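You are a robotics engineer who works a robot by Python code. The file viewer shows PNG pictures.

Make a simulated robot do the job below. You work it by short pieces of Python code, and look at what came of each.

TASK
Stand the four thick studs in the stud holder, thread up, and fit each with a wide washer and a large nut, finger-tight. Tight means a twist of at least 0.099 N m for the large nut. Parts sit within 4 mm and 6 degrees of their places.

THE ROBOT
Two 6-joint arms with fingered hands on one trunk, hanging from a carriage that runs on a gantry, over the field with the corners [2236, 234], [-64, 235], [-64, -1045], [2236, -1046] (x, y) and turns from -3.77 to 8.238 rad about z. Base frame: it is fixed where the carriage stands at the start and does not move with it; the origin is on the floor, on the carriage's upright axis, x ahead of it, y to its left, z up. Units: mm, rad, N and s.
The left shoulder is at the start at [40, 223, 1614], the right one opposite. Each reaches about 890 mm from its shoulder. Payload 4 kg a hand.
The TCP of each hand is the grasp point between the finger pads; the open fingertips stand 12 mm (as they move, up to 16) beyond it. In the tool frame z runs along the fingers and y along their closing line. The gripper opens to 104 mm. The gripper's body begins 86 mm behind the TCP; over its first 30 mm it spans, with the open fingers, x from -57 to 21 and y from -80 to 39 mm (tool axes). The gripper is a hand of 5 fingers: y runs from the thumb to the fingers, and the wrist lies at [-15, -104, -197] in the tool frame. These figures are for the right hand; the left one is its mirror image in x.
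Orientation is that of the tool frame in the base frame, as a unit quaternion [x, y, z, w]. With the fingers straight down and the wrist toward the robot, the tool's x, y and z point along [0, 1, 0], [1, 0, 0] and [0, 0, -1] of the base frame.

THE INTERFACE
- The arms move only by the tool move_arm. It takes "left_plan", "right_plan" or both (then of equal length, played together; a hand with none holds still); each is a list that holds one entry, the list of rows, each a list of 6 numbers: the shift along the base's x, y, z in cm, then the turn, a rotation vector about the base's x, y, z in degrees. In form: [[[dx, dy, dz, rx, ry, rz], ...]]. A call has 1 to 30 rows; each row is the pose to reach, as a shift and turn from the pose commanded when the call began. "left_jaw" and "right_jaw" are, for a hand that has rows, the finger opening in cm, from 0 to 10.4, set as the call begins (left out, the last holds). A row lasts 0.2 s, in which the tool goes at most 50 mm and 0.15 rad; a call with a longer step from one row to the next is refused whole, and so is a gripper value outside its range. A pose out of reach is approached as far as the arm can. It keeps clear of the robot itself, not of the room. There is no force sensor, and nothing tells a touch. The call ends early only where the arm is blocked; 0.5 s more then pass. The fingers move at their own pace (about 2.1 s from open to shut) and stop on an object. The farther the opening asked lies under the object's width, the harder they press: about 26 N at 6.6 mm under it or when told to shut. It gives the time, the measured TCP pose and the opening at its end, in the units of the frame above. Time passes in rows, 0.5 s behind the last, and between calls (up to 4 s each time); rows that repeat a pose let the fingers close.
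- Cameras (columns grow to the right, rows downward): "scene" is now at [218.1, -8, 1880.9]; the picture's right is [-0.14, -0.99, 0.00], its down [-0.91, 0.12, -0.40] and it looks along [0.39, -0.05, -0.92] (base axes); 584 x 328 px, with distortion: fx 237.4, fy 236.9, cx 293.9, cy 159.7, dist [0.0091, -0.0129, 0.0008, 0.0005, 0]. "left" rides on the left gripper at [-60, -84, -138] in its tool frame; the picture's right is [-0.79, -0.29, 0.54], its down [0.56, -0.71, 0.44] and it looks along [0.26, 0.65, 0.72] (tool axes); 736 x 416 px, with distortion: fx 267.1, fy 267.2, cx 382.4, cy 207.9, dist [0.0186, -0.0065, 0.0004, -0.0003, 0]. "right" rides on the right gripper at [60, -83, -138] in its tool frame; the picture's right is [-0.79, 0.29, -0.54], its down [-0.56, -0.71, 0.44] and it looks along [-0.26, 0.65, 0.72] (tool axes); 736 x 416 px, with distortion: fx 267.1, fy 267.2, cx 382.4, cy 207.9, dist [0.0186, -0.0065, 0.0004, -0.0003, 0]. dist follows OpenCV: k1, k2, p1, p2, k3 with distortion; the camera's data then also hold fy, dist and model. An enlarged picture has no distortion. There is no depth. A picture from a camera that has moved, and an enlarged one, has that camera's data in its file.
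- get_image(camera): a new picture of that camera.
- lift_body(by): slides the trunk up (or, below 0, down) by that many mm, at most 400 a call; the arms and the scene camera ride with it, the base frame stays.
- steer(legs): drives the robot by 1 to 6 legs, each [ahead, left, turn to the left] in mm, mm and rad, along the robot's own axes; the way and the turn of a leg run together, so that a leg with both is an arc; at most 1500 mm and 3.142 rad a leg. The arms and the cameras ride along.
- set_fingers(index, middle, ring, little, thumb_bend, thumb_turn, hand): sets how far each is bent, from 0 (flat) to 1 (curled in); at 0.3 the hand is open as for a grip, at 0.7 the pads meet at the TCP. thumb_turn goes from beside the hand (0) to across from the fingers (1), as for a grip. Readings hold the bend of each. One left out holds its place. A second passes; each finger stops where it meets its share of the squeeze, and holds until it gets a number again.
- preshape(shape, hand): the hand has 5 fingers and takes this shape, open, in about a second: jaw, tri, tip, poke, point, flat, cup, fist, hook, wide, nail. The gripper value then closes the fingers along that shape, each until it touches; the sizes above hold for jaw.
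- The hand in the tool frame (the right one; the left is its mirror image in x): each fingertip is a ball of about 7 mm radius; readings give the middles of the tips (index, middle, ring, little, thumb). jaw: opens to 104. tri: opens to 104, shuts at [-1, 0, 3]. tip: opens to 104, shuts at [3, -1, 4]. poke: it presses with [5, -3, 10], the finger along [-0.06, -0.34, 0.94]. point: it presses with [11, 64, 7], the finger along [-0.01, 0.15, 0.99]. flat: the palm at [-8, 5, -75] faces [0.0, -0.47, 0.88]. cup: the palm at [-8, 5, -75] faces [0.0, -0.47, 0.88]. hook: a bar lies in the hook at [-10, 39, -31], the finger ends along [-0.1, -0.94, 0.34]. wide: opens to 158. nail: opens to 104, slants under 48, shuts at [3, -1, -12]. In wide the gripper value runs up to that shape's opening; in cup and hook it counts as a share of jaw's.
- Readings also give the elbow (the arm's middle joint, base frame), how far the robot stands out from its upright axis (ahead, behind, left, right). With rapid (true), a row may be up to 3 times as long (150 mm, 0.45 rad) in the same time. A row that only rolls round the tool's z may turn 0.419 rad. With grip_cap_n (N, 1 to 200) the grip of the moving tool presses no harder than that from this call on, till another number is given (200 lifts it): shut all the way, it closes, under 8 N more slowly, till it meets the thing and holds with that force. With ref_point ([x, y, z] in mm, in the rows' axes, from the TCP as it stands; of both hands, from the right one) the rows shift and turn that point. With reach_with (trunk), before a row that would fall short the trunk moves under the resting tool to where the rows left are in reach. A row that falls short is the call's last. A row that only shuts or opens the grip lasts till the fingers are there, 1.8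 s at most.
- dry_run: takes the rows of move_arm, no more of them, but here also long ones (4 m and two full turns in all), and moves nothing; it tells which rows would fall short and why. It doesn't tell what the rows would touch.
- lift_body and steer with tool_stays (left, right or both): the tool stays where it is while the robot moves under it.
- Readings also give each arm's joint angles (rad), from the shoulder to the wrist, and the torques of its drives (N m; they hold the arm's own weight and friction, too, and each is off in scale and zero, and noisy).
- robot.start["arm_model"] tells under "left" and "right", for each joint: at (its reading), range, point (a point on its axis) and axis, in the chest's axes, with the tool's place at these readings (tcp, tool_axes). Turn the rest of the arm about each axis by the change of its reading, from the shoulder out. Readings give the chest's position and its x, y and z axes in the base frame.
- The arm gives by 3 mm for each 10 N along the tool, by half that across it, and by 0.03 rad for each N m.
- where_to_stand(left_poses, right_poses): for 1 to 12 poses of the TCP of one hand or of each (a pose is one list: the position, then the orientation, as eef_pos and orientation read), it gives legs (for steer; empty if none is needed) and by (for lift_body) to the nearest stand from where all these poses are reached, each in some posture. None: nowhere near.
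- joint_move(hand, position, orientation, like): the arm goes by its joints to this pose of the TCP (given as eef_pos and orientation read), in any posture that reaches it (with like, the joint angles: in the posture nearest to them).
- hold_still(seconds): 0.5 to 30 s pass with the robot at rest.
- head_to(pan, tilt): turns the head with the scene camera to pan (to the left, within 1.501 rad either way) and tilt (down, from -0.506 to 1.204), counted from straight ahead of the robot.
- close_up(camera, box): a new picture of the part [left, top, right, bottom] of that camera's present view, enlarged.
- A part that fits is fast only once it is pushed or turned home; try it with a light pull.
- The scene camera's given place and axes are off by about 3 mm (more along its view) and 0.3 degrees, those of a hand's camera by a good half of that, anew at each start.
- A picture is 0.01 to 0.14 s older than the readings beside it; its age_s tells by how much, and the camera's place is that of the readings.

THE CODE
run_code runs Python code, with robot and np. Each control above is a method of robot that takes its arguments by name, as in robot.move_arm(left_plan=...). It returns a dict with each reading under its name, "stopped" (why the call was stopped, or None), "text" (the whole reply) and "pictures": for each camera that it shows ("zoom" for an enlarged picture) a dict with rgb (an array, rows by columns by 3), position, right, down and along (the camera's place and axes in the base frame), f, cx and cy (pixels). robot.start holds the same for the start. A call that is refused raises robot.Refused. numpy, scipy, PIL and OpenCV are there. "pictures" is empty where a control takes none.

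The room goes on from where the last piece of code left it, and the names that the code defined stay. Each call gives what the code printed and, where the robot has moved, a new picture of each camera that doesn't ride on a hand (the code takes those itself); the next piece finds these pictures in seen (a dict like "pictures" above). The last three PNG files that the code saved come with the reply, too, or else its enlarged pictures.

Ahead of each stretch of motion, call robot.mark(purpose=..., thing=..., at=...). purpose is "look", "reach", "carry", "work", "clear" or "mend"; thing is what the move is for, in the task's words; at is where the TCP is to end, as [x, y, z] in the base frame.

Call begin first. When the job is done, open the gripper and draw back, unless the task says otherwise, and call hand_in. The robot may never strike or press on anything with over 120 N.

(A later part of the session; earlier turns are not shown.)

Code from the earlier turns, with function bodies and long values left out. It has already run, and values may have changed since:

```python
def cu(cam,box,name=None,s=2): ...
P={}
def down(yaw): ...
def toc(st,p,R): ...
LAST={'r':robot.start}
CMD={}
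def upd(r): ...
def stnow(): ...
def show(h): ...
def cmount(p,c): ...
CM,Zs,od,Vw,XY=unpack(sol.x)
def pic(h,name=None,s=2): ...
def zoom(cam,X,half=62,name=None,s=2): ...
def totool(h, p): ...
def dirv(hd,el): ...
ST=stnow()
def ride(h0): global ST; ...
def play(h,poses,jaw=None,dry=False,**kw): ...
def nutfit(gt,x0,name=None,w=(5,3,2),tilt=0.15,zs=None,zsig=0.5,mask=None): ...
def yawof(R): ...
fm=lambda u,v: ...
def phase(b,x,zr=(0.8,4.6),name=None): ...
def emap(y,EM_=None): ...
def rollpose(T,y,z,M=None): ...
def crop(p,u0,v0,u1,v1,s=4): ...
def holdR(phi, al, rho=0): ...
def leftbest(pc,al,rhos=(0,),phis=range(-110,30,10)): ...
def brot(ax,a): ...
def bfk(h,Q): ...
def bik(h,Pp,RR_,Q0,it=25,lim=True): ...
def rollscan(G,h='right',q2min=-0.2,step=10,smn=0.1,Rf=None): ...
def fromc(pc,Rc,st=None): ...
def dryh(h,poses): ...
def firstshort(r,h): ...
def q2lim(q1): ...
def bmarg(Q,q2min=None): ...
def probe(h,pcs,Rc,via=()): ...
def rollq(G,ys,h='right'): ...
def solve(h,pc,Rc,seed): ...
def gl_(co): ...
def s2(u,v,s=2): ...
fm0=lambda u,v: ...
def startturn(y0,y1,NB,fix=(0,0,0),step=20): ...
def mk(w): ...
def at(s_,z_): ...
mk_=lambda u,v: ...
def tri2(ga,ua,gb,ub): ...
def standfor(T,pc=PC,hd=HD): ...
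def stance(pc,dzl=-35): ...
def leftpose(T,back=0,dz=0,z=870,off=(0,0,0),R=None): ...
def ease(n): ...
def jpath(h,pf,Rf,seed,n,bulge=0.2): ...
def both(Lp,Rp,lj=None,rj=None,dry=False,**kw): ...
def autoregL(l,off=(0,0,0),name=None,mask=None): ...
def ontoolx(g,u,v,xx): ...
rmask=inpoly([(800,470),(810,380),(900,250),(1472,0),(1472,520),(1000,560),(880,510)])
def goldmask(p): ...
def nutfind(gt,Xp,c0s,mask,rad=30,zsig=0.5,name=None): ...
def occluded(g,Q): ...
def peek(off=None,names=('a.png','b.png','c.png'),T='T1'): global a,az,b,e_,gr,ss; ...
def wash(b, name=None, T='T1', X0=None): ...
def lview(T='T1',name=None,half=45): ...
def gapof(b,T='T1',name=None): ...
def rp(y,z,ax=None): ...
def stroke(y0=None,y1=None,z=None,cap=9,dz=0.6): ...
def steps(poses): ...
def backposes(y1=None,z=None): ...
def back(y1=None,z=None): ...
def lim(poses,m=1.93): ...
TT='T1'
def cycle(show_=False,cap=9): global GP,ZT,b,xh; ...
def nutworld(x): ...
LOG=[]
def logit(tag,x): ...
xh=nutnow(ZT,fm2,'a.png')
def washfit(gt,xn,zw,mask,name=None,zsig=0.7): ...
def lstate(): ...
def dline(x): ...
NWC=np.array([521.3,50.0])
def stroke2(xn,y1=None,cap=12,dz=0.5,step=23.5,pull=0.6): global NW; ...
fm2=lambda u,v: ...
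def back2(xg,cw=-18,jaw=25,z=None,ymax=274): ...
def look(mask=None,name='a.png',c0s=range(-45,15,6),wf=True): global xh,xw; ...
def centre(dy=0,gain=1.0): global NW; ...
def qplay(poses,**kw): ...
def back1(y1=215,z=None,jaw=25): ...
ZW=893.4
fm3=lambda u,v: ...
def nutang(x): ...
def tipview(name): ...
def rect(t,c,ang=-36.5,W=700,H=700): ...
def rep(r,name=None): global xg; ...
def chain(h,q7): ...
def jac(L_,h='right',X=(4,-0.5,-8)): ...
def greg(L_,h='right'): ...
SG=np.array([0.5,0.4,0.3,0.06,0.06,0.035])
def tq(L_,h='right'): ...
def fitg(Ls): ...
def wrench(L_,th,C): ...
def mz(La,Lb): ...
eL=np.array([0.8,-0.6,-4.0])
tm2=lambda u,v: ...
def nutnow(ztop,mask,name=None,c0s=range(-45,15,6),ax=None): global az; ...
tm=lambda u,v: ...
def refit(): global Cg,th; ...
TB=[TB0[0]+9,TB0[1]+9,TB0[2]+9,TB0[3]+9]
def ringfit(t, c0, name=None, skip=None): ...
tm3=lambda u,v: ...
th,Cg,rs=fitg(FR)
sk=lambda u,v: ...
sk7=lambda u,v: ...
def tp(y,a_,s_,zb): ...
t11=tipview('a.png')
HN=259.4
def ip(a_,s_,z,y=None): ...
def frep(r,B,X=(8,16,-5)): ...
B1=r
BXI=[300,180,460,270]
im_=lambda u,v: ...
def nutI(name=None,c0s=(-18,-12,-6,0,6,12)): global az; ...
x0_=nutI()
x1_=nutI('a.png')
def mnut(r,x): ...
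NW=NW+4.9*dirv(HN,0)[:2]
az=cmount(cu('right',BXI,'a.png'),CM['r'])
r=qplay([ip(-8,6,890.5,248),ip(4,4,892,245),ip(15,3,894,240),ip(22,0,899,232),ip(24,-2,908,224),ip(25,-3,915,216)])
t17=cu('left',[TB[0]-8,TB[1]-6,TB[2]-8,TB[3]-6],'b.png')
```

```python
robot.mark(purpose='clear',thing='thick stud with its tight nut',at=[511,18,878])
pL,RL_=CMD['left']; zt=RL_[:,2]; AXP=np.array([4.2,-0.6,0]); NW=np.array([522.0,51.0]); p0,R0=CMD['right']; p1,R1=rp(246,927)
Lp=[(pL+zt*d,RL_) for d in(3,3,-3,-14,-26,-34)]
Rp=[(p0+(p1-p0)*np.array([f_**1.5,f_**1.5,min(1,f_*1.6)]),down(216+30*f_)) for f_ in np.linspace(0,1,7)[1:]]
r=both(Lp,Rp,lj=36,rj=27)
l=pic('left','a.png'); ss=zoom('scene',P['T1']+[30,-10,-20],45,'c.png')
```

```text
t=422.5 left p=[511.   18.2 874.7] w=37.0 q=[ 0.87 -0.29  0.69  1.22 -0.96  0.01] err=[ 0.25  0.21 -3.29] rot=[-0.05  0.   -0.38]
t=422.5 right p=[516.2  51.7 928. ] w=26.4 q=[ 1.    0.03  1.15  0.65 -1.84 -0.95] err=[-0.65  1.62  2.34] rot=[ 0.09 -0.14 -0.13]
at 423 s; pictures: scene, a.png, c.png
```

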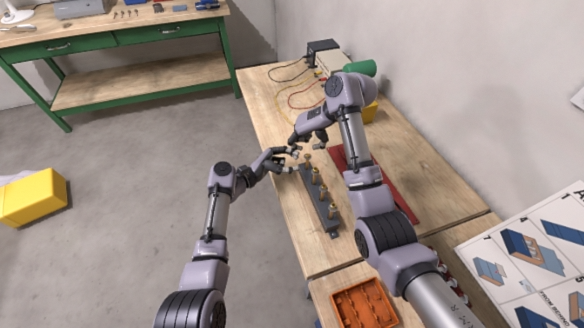

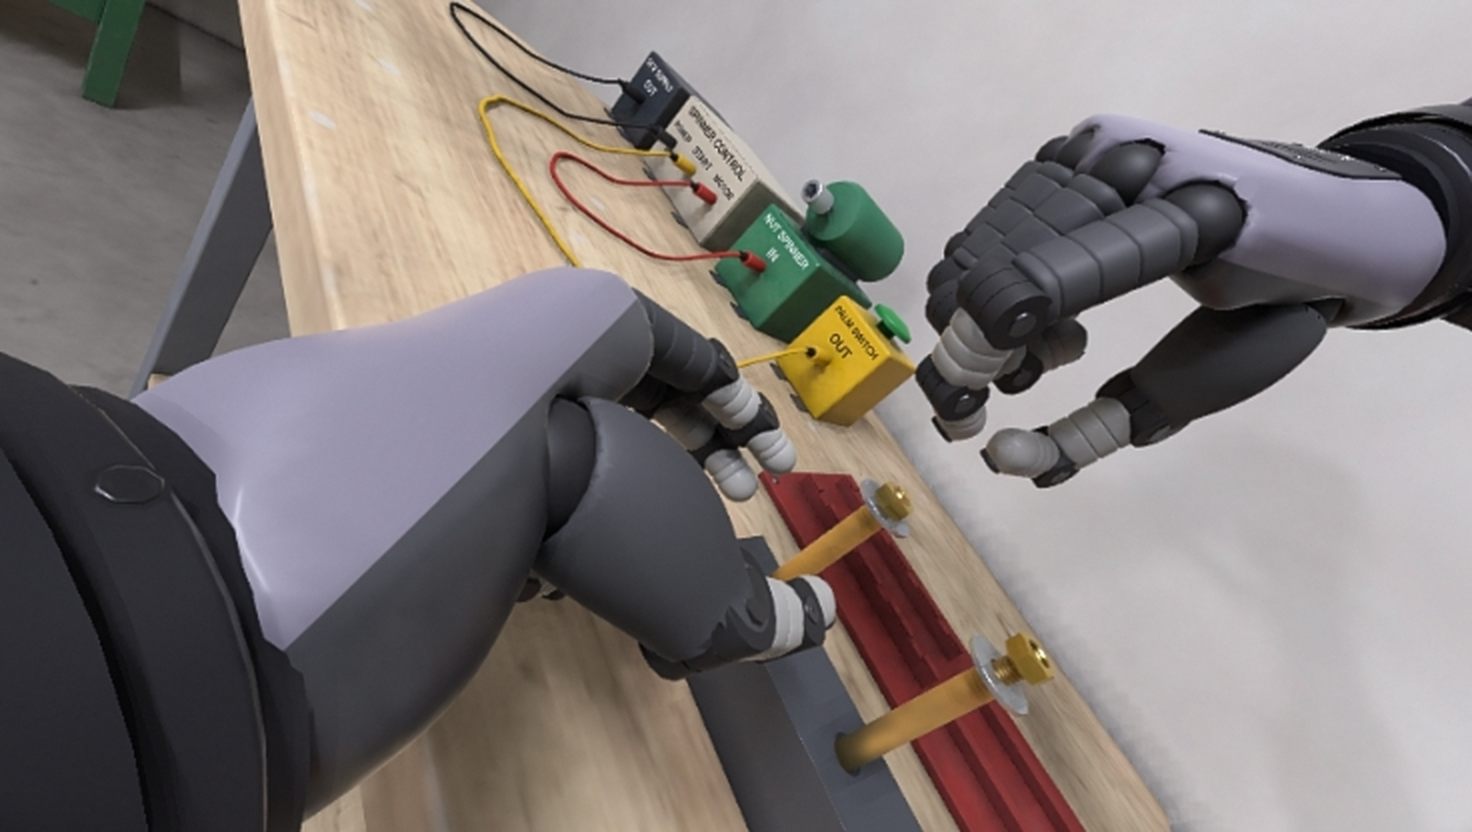

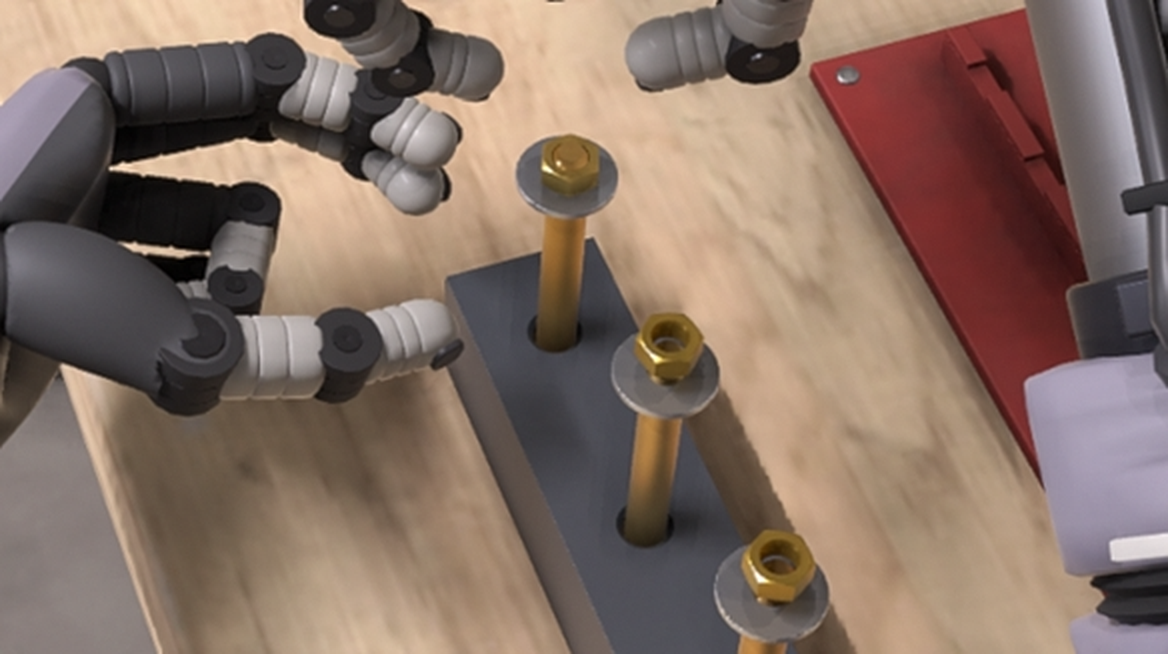

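```python
robot.mark(purpose='reach',thing='large nut on the second thick stud',at=[578,52,927])
h0=stnow(); r=upd(robot.steer(legs=[[-59.9,-3.4,0]])); ride(h0); print(h0,ST); show('left'); show('right')
TT='T2'; pc=toc(P[TT]) if False else None
l=pic('left'); e2,gl=autoregL(l,eL,'a.png',rmask)
ZT=910.1; look(fm2,'b.png',wf=False); print(nutang(xh)); logit('open',xh)
```

```text
(1168.7, -173.5, 1171.8, np.float64(176.73245384197796)) (1229.6, -174.2, 1171.8, np.float64(176.73245384197796))
t=424.1 left p=[572.8  17.2 875. ] w=37.0 q=[ 0.87 -0.29  0.69  1.22 -0.96  0.01] err=[ 1.15 -0.09 -2.99] rot=[-0.05  0.   -0.38]
t=424.1 right p=[577.   49.9 927.9] w=26.4 q=[ 1.    0.03  1.16  0.65 -1.84 -0.95] err=[-0.75  0.52  2.24] rot=[ 0.09 -0.14 -0.13]
L true-cmd [ 1.15  0.04 -2.72] rot [-0.17  0.08 -0.15] n 132 res 0.19
nut [ 1.72 -1.06 17.18] tilt deg [0.36 0.02] corner -37.5 n 199 res 0.19
   d -1.43 NW by nut [580.8  51.7]
43.52189240536512
   open y 246 rd-cmd [-0.8  0.5  2.2] dyaw -0.1 raw [579.8  49.6 908.5] rawr [579.   50.2 910.7] q [ 1.    0.03  1.16  0.65 -1.84 -0.95]
at 424 s; pictures: scene, a.png, b.png
```

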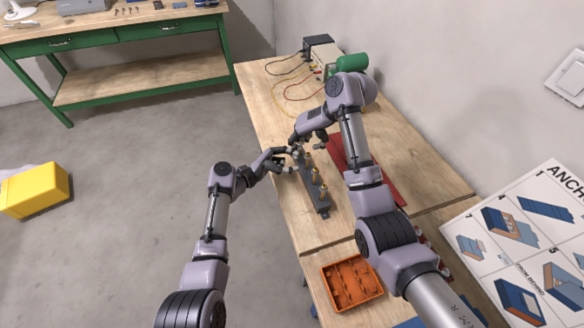

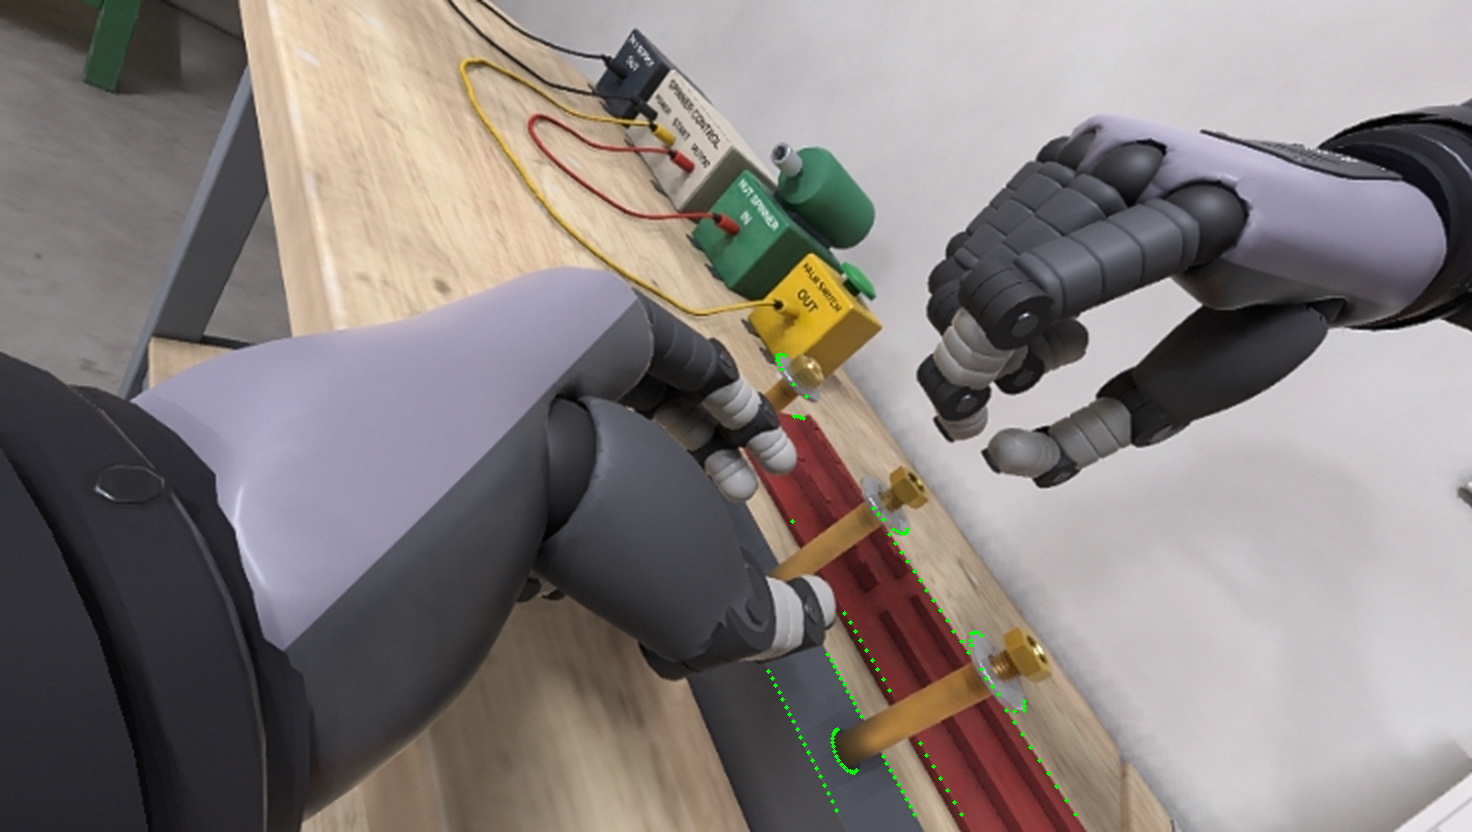

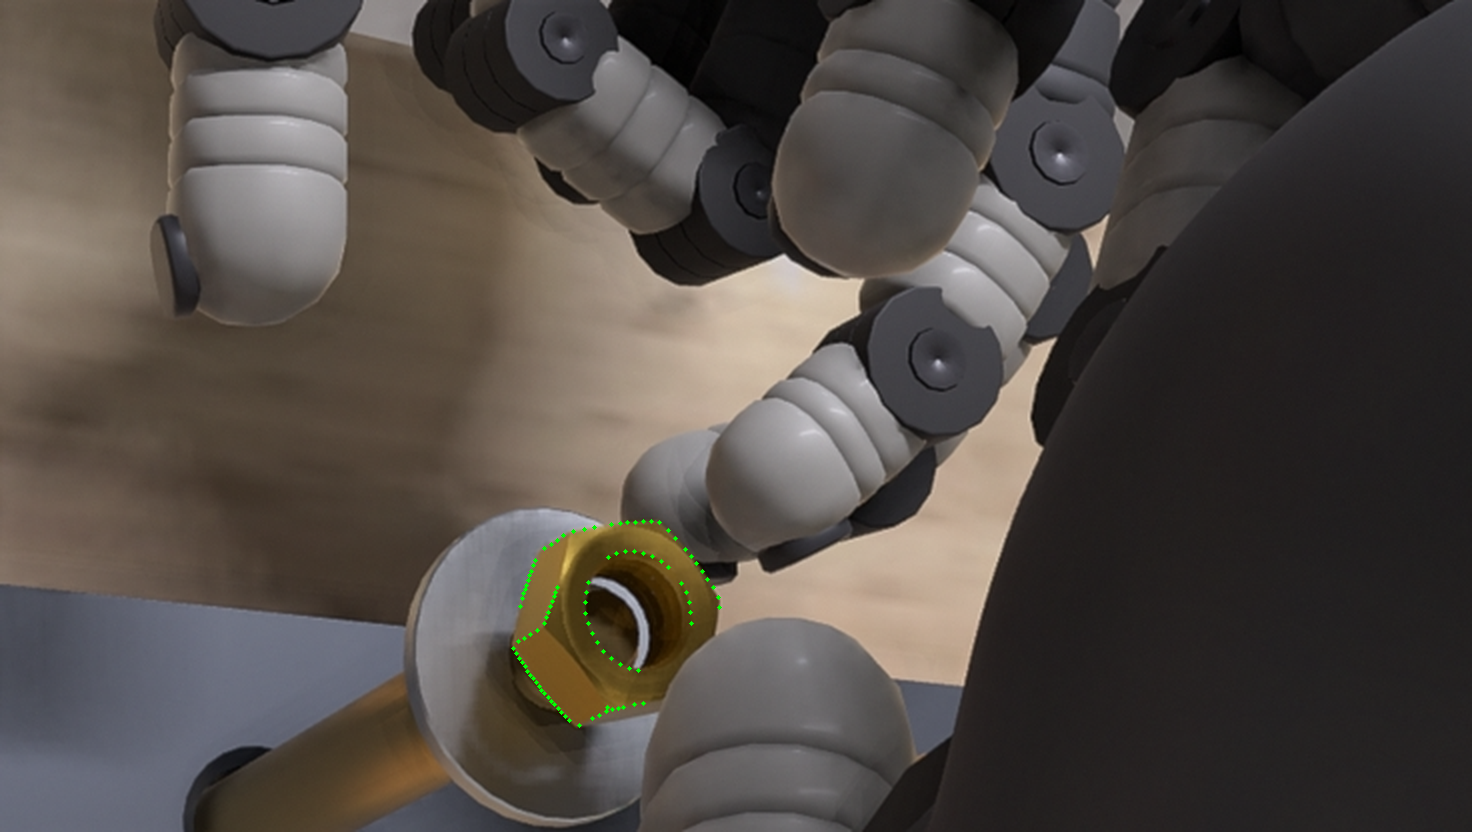

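```python
def approach(T,e2):
    global eL,NW,ZW,NWC
    eL=np.array(e2)+[-0.2,-1.6,0.6]; pL,RL_=CMD['left']; pT,_=leftpose(T,back=1.2,z=869,off=eL)
    NW=nutworld(xh); NWC=NW.copy(); ZW=896.5; p0,R0=CMD['right']; y0=yawof(R0)%360; y1=y0+(-18-np.degrees(xh[5]))
    while y1>272: y1-=60
    while y1<212: y1+=60
    p1,R1=rp(y1,ZW); fs=[0.12,0.35,0.62,0.85,0.97,1.0]
    Lp=[(pL+(pT-pL)*f_,RL_) for f_ in fs]; Rp=[(p0+(p1-p0)*np.array([min(1,2*f_),min(1,2*f_),f_]),down(y0+(y1-y0)*(k+1)/6)) for k,f_ in enumerate(fs)]
    robot.mark(purpose='reach',thing='large nut and its thick stud',at=p1.round().tolist())
    return both(Lp,Rp,rj=25)
r=approach('T2',e2)
l=pic('left'); e2,gl=autoregL(l,eL,None,rmask); pt=CMD['left'][0]+e2; print('shank in left tool',CMD['left'][1].T@(np.r_[P[TT][:2],869]-pt))
look(fm2,'a.png',wf=False); print(nutang(xh)); b=lview(TT,'b.png',half=80); ss=zoom('scene',P[TT]+[0,-10,-20],30,'c.png')
```

```text
t=425.7 left p=[581.7  50.1 869.2] w=37.0 q=[ 0.91 -0.33  0.57  1.25 -0.89 -0.07] err=[ 0.94 -1.25 -3.41] rot=[-0.05  0.   -0.38]
t=425.7 right p=[577.1  51.6 897.8] w=26.1 q=[ 1.14  0.04  0.78  0.69 -1.85 -1.35] err=[1.8  2.34 2.6 ] rot=[-0.12 -0.22 -0.34]
L true-cmd [ 0.61  0.36 -2.85] rot [-0.17  0.13 -0.1 ] n 97 res 0.19
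shank in left tool [ 0.55 -0.9   1.38]
nut [  4.76  -0.02 -13.12] tilt deg [ 0.17 -0.23] corner -18.1 n 263 res 0.19
   d 1.23 NW by nut [581.3  51.1]
43.671815629764666
at 426 s; pictures: scene, a.png, b.png, c.png
```

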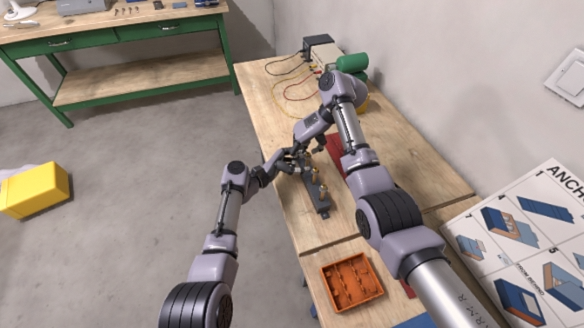

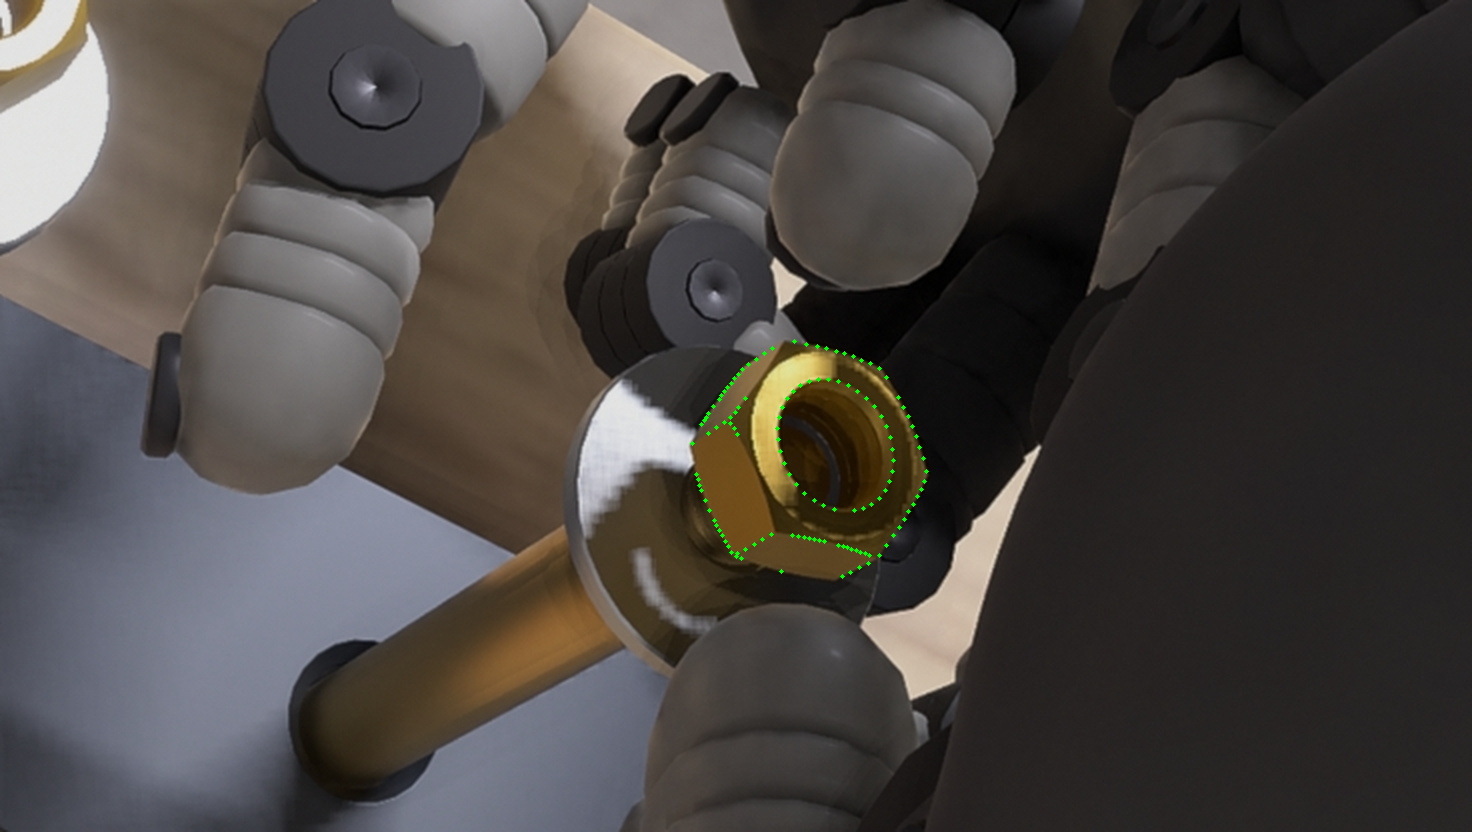

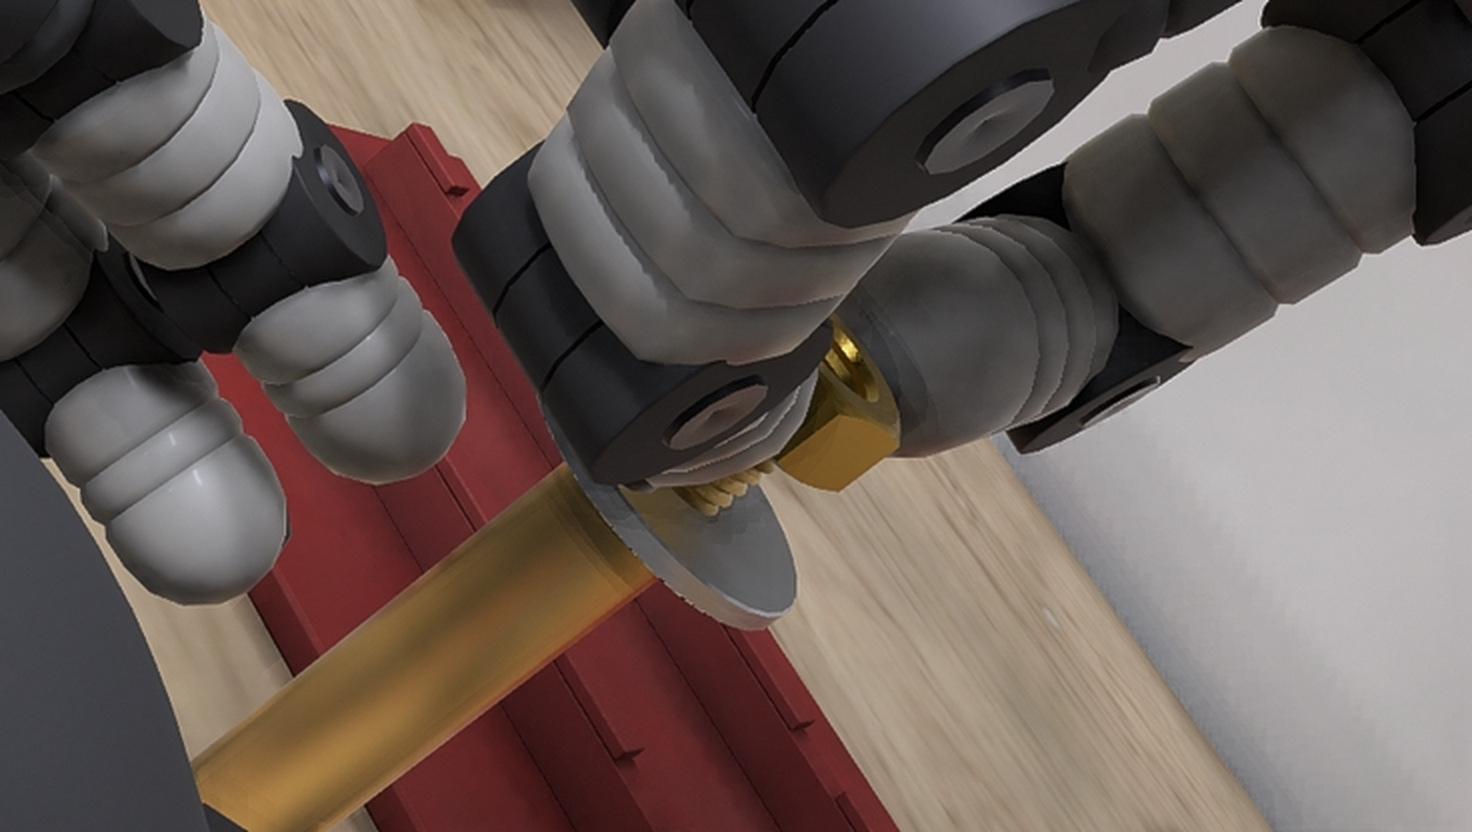

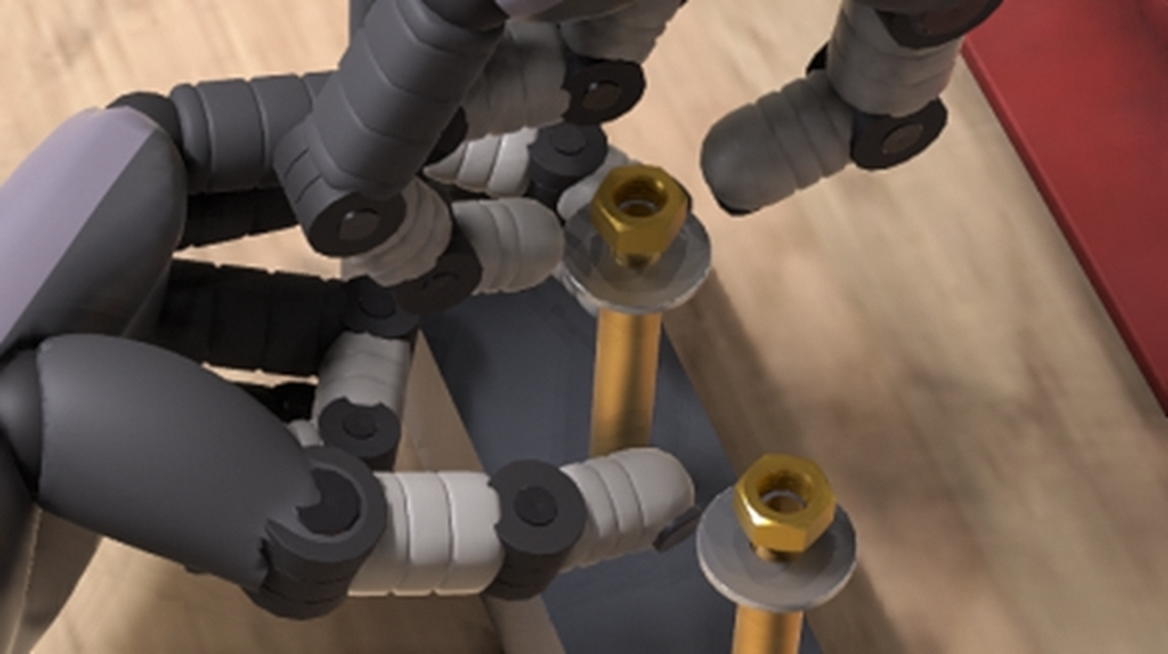

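```python
def lgrip(sh,cap=12):
    global eL
    pL,RL_=CMD['left']; d=np.array([0,(sh[1]-0.3),(sh[2]-3.3)*1.2]); p1=pL+RL_@d
    robot.mark(purpose='reach',thing='thick stud, to hold it against turning',at=p1.round().tolist())
    r=play('left',[(p1,RL_)]*3,jaw=0,grip_cap_n=cap); print(r['t'],lstate(),r['left_fingertips']); return r
r=lgrip([0.55,-0.9,1.38]); eL=np.array([0.6,0.3,-2.9])
look(fm2,'a.png',wf=False); print(nutang(xh)); b=lview(TT); print(gapof(b,TT,name='b.png'))
```

```text
t=426.7 left p=[582.3  48.5 870.2] w=15.5 q=[ 0.89 -0.33  0.61  1.23 -0.9  -0.04] err=[ 1.07 -0.32 -2.77] rot=[-0.05  0.   -0.38]
426.7 (array([ 1.1, -0.3, -2.8]), 15.5) [[-6.9, 13.5, 3.9], [10.6, 12.4, 4.5], [25.8, -7.0, -56.2], [42.2, -10.2, -61.9], [-0.3, -16.3, 2.7]]
nut [  8.6   -0.21 -13.5 ] tilt deg [2.38 1.87] corner -10.7 n 109 res 0.56
   d 4.99 NW by nut [585.2  51. ]
36.25523034786535
([(11.0, 14.9), (10.4, 14.9)], -4.7, -0.2)
at 427 s; pictures: scene, a.png, b.png
```

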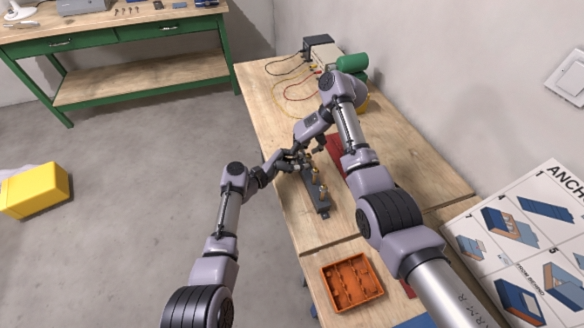

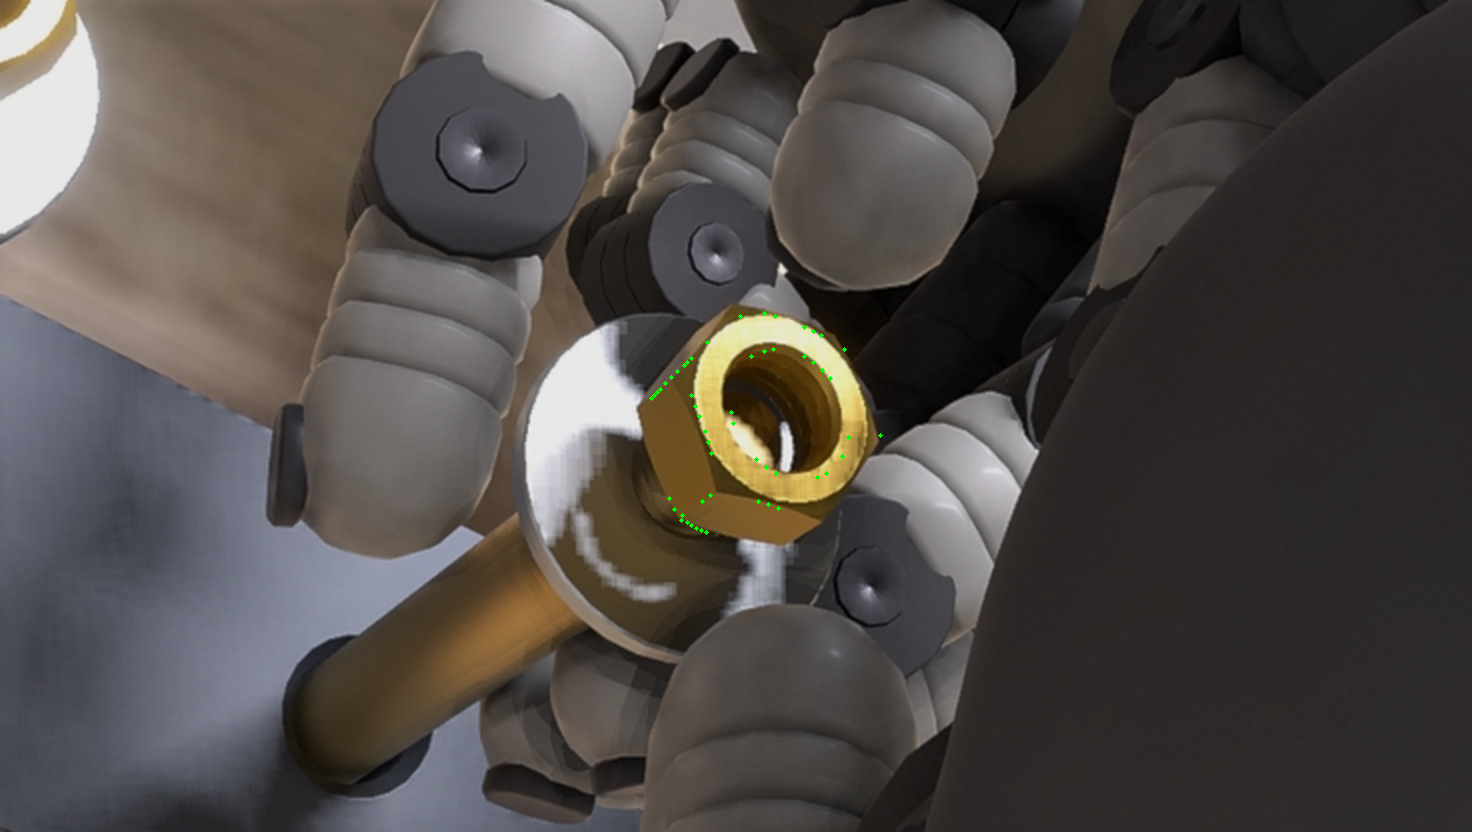

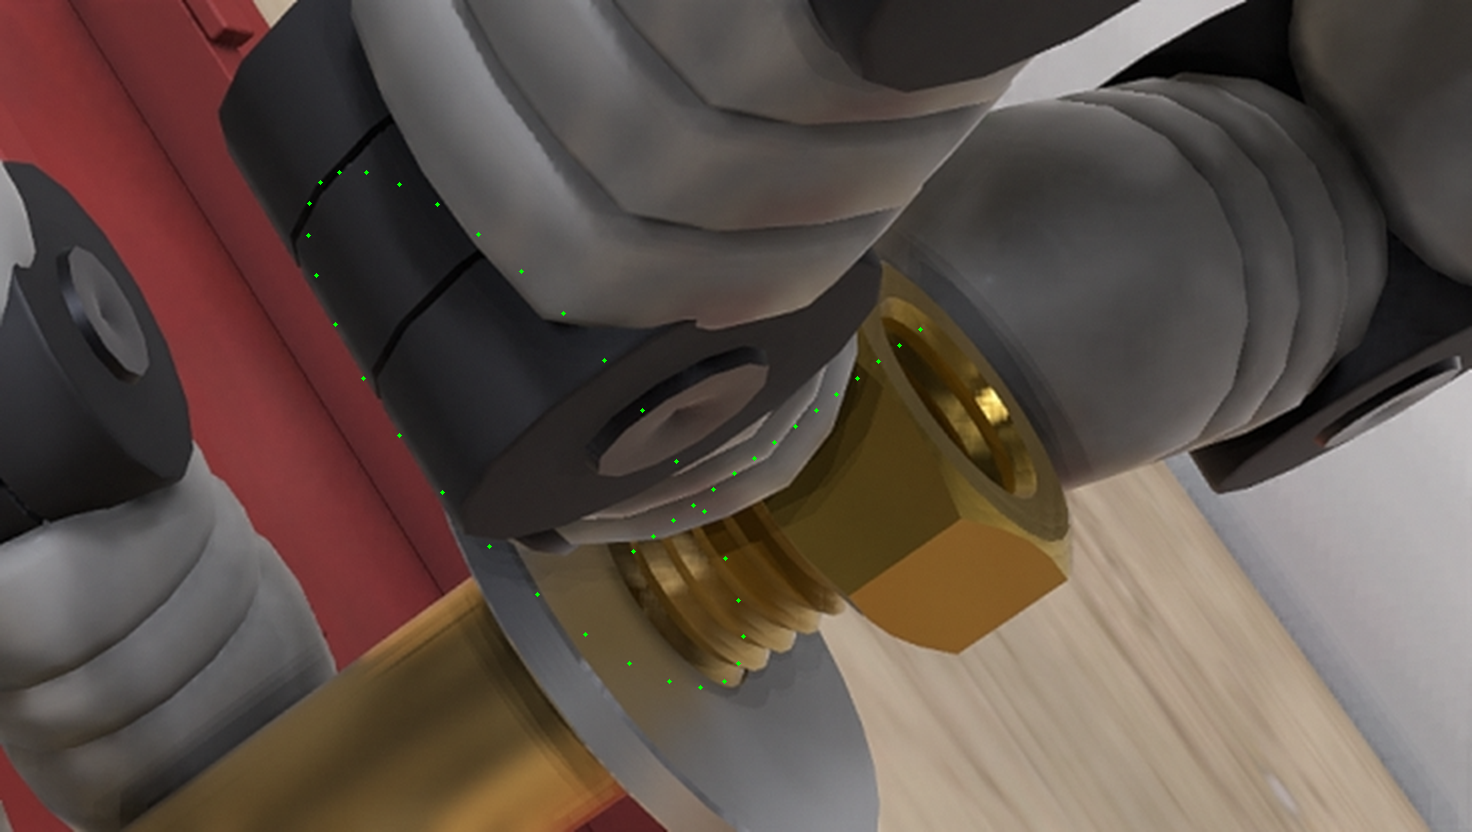

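```python
import inspect
r=upd(robot.hold_still(seconds=0.7)); print(r['t'],lstate(),r['left_fingertips'])
look(fm2,wf=False)
l=pic('left','b.png')
```

```text
427.8 (array([ 0.8, -0.2, -2.7]), 9.4) [[-6.0, 9.8, 3.2], [10.1, 11.0, 3.5], [25.9, -7.2, -58.6], [41.6, -9.8, -65.4], [0.6, -9.1, 2.4]]
nut [  7.62   1.33 -13.71] tilt deg [-4.69 -2.46] corner -1.0 n 97 res 0.39
   d 3.64 NW by nut [584.1  49.5]
at 428 s; pictures: scene, a.png, b.png
```

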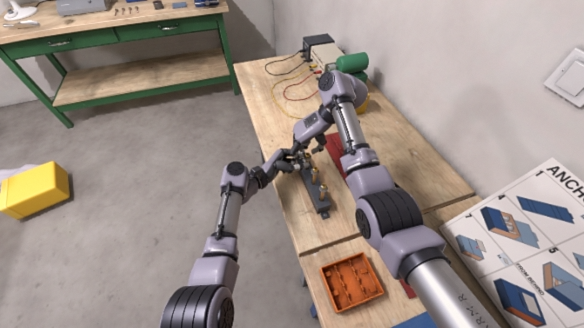

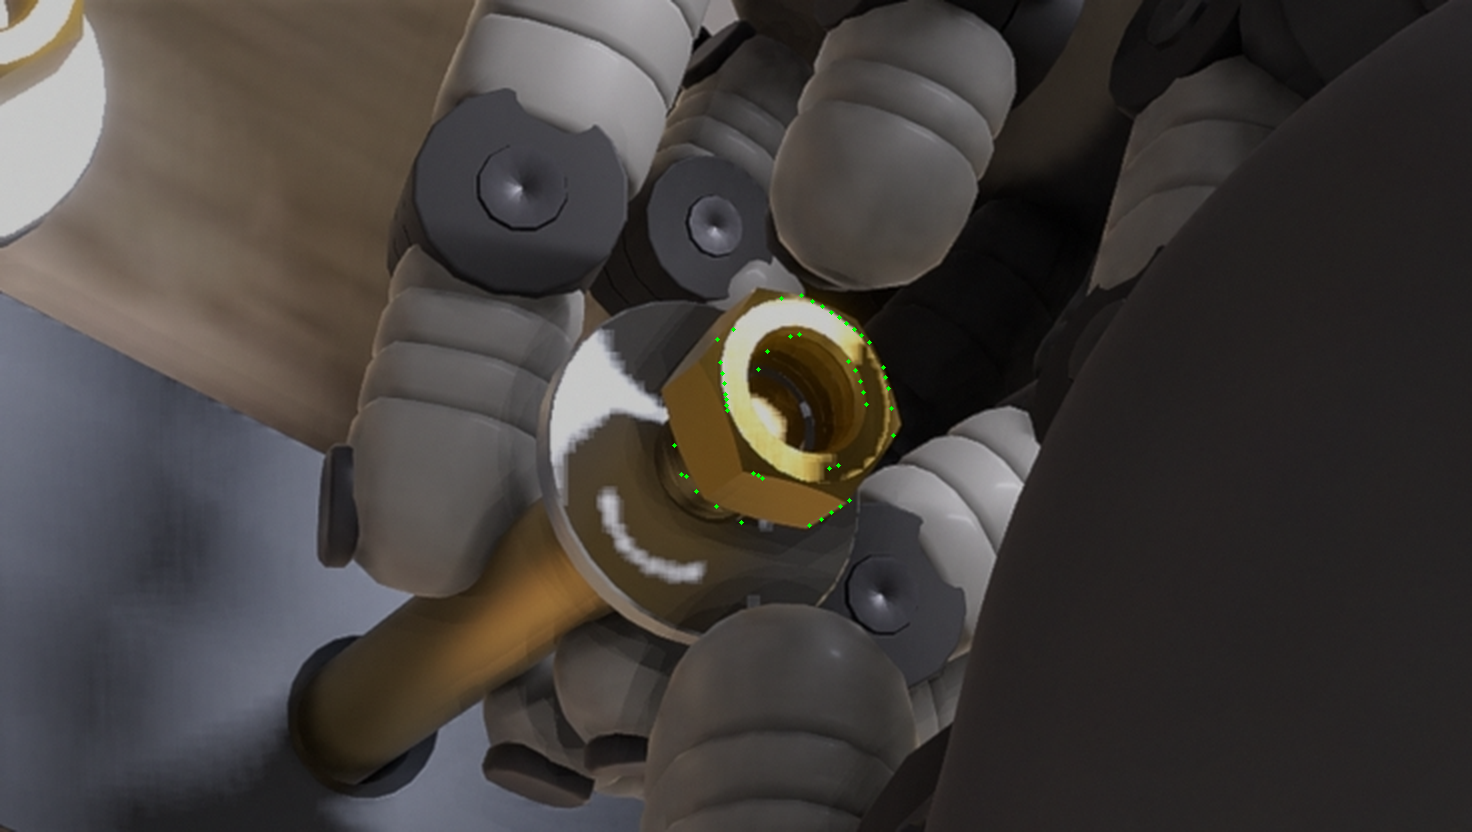

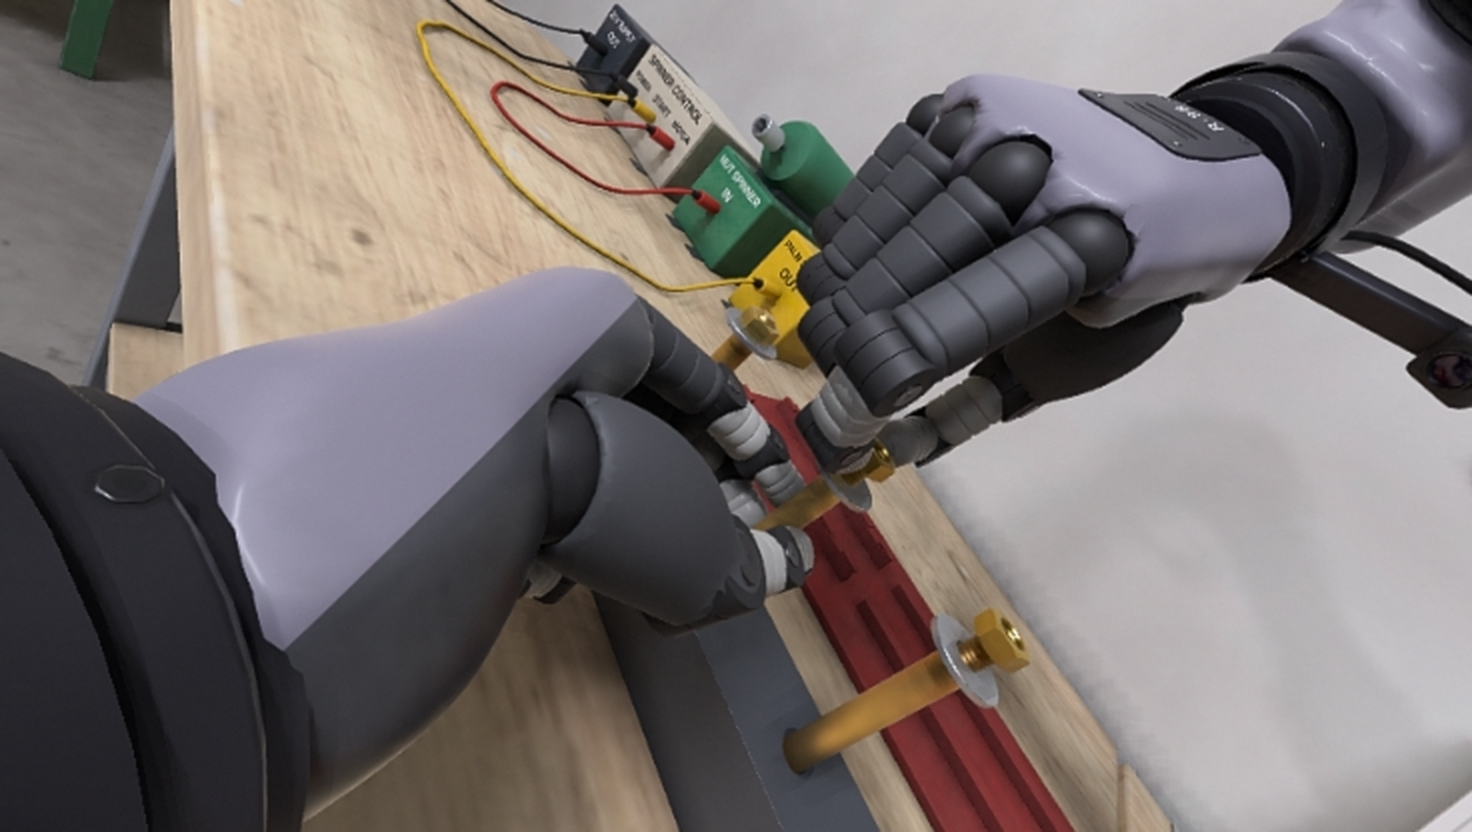

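```python
look(fm2,wf=False,c0s=range(-46,10,4))
print(robot.get_image(camera='left')['text'][:1500])
```

```text
nut [  7.59   1.4  -13.61] tilt deg [-4.53 -2.31] corner -1.0 n 114 res 0.48
   d 3.6 NW by nut [584.1  49.5]
taken
at 428 s; pictures: a.png
```

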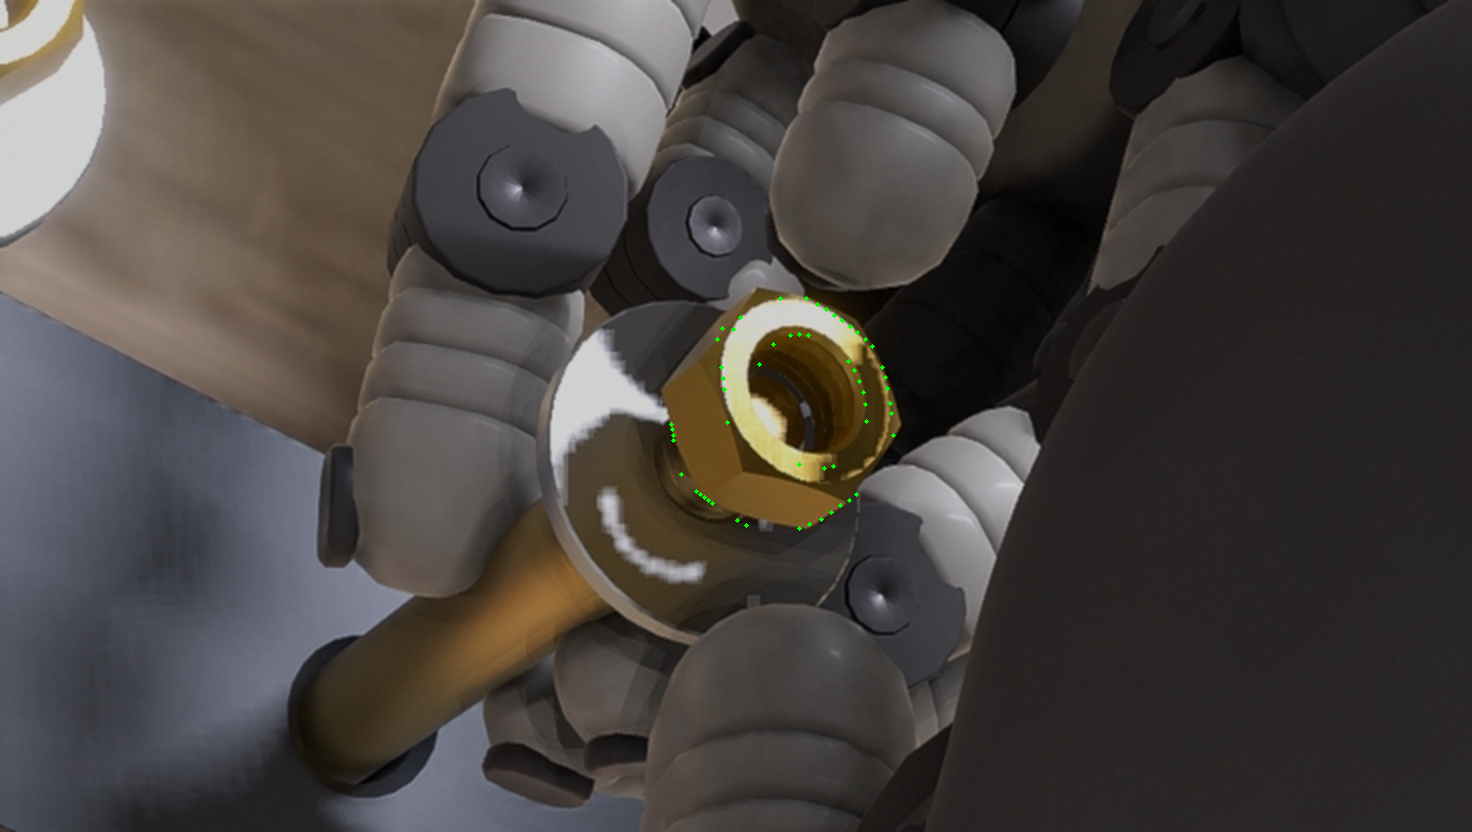

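```python
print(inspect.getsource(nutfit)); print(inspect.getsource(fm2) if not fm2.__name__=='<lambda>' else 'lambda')
g=totool('right',az)
for c in (-42,-36,-30,-24,-18,-12):
    x=nutfit(g,np.r_[7.0,1.0,-13.6,0,0,np.radians(c)],None,zs=-13.6,zsig=0.5,tilt=0.02,w=(4,3,2,2),mask=fm2)
x=nutfit(g,np.r_[7.0,1.0,-13.6,0,0,np.radians(-24)],'a.png',zs=-13.6,zsig=0.5,tilt=0.02,w=(4,3,2,2),mask=fm2)
```

```text
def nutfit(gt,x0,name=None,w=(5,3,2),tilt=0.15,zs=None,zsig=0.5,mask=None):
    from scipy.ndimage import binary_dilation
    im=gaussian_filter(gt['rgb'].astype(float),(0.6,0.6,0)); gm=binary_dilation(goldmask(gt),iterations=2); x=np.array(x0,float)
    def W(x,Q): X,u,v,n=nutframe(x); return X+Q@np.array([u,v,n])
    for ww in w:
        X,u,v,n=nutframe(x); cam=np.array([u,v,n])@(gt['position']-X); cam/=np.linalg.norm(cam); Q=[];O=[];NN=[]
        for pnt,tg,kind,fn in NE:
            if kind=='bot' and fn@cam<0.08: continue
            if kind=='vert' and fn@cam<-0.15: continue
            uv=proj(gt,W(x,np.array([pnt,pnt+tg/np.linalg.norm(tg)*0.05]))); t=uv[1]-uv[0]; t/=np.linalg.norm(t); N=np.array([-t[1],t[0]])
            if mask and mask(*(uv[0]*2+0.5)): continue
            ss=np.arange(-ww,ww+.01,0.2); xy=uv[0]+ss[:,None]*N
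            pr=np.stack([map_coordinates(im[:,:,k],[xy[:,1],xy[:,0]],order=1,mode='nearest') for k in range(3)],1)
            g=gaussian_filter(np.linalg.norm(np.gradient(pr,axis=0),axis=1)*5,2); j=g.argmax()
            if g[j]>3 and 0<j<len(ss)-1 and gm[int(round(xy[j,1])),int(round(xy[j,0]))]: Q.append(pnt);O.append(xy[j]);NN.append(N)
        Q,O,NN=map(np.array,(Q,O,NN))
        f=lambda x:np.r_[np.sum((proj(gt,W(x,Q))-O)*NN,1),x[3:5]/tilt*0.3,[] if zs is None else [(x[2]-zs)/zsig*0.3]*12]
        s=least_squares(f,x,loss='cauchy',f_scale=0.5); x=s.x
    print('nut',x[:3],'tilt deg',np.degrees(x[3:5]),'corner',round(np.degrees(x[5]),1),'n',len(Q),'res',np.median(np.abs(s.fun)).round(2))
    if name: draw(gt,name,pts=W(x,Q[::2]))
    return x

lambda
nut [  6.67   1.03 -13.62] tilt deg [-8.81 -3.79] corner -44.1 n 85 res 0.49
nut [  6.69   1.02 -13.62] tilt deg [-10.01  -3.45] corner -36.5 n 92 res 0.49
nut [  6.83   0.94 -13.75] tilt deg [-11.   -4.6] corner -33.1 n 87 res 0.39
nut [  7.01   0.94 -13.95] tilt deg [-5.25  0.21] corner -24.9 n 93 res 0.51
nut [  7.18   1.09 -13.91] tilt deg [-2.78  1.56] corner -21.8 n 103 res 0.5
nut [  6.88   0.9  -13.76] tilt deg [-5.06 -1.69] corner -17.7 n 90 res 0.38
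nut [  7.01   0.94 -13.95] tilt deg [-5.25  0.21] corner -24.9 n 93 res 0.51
at 428 s; pictures: a.png
```

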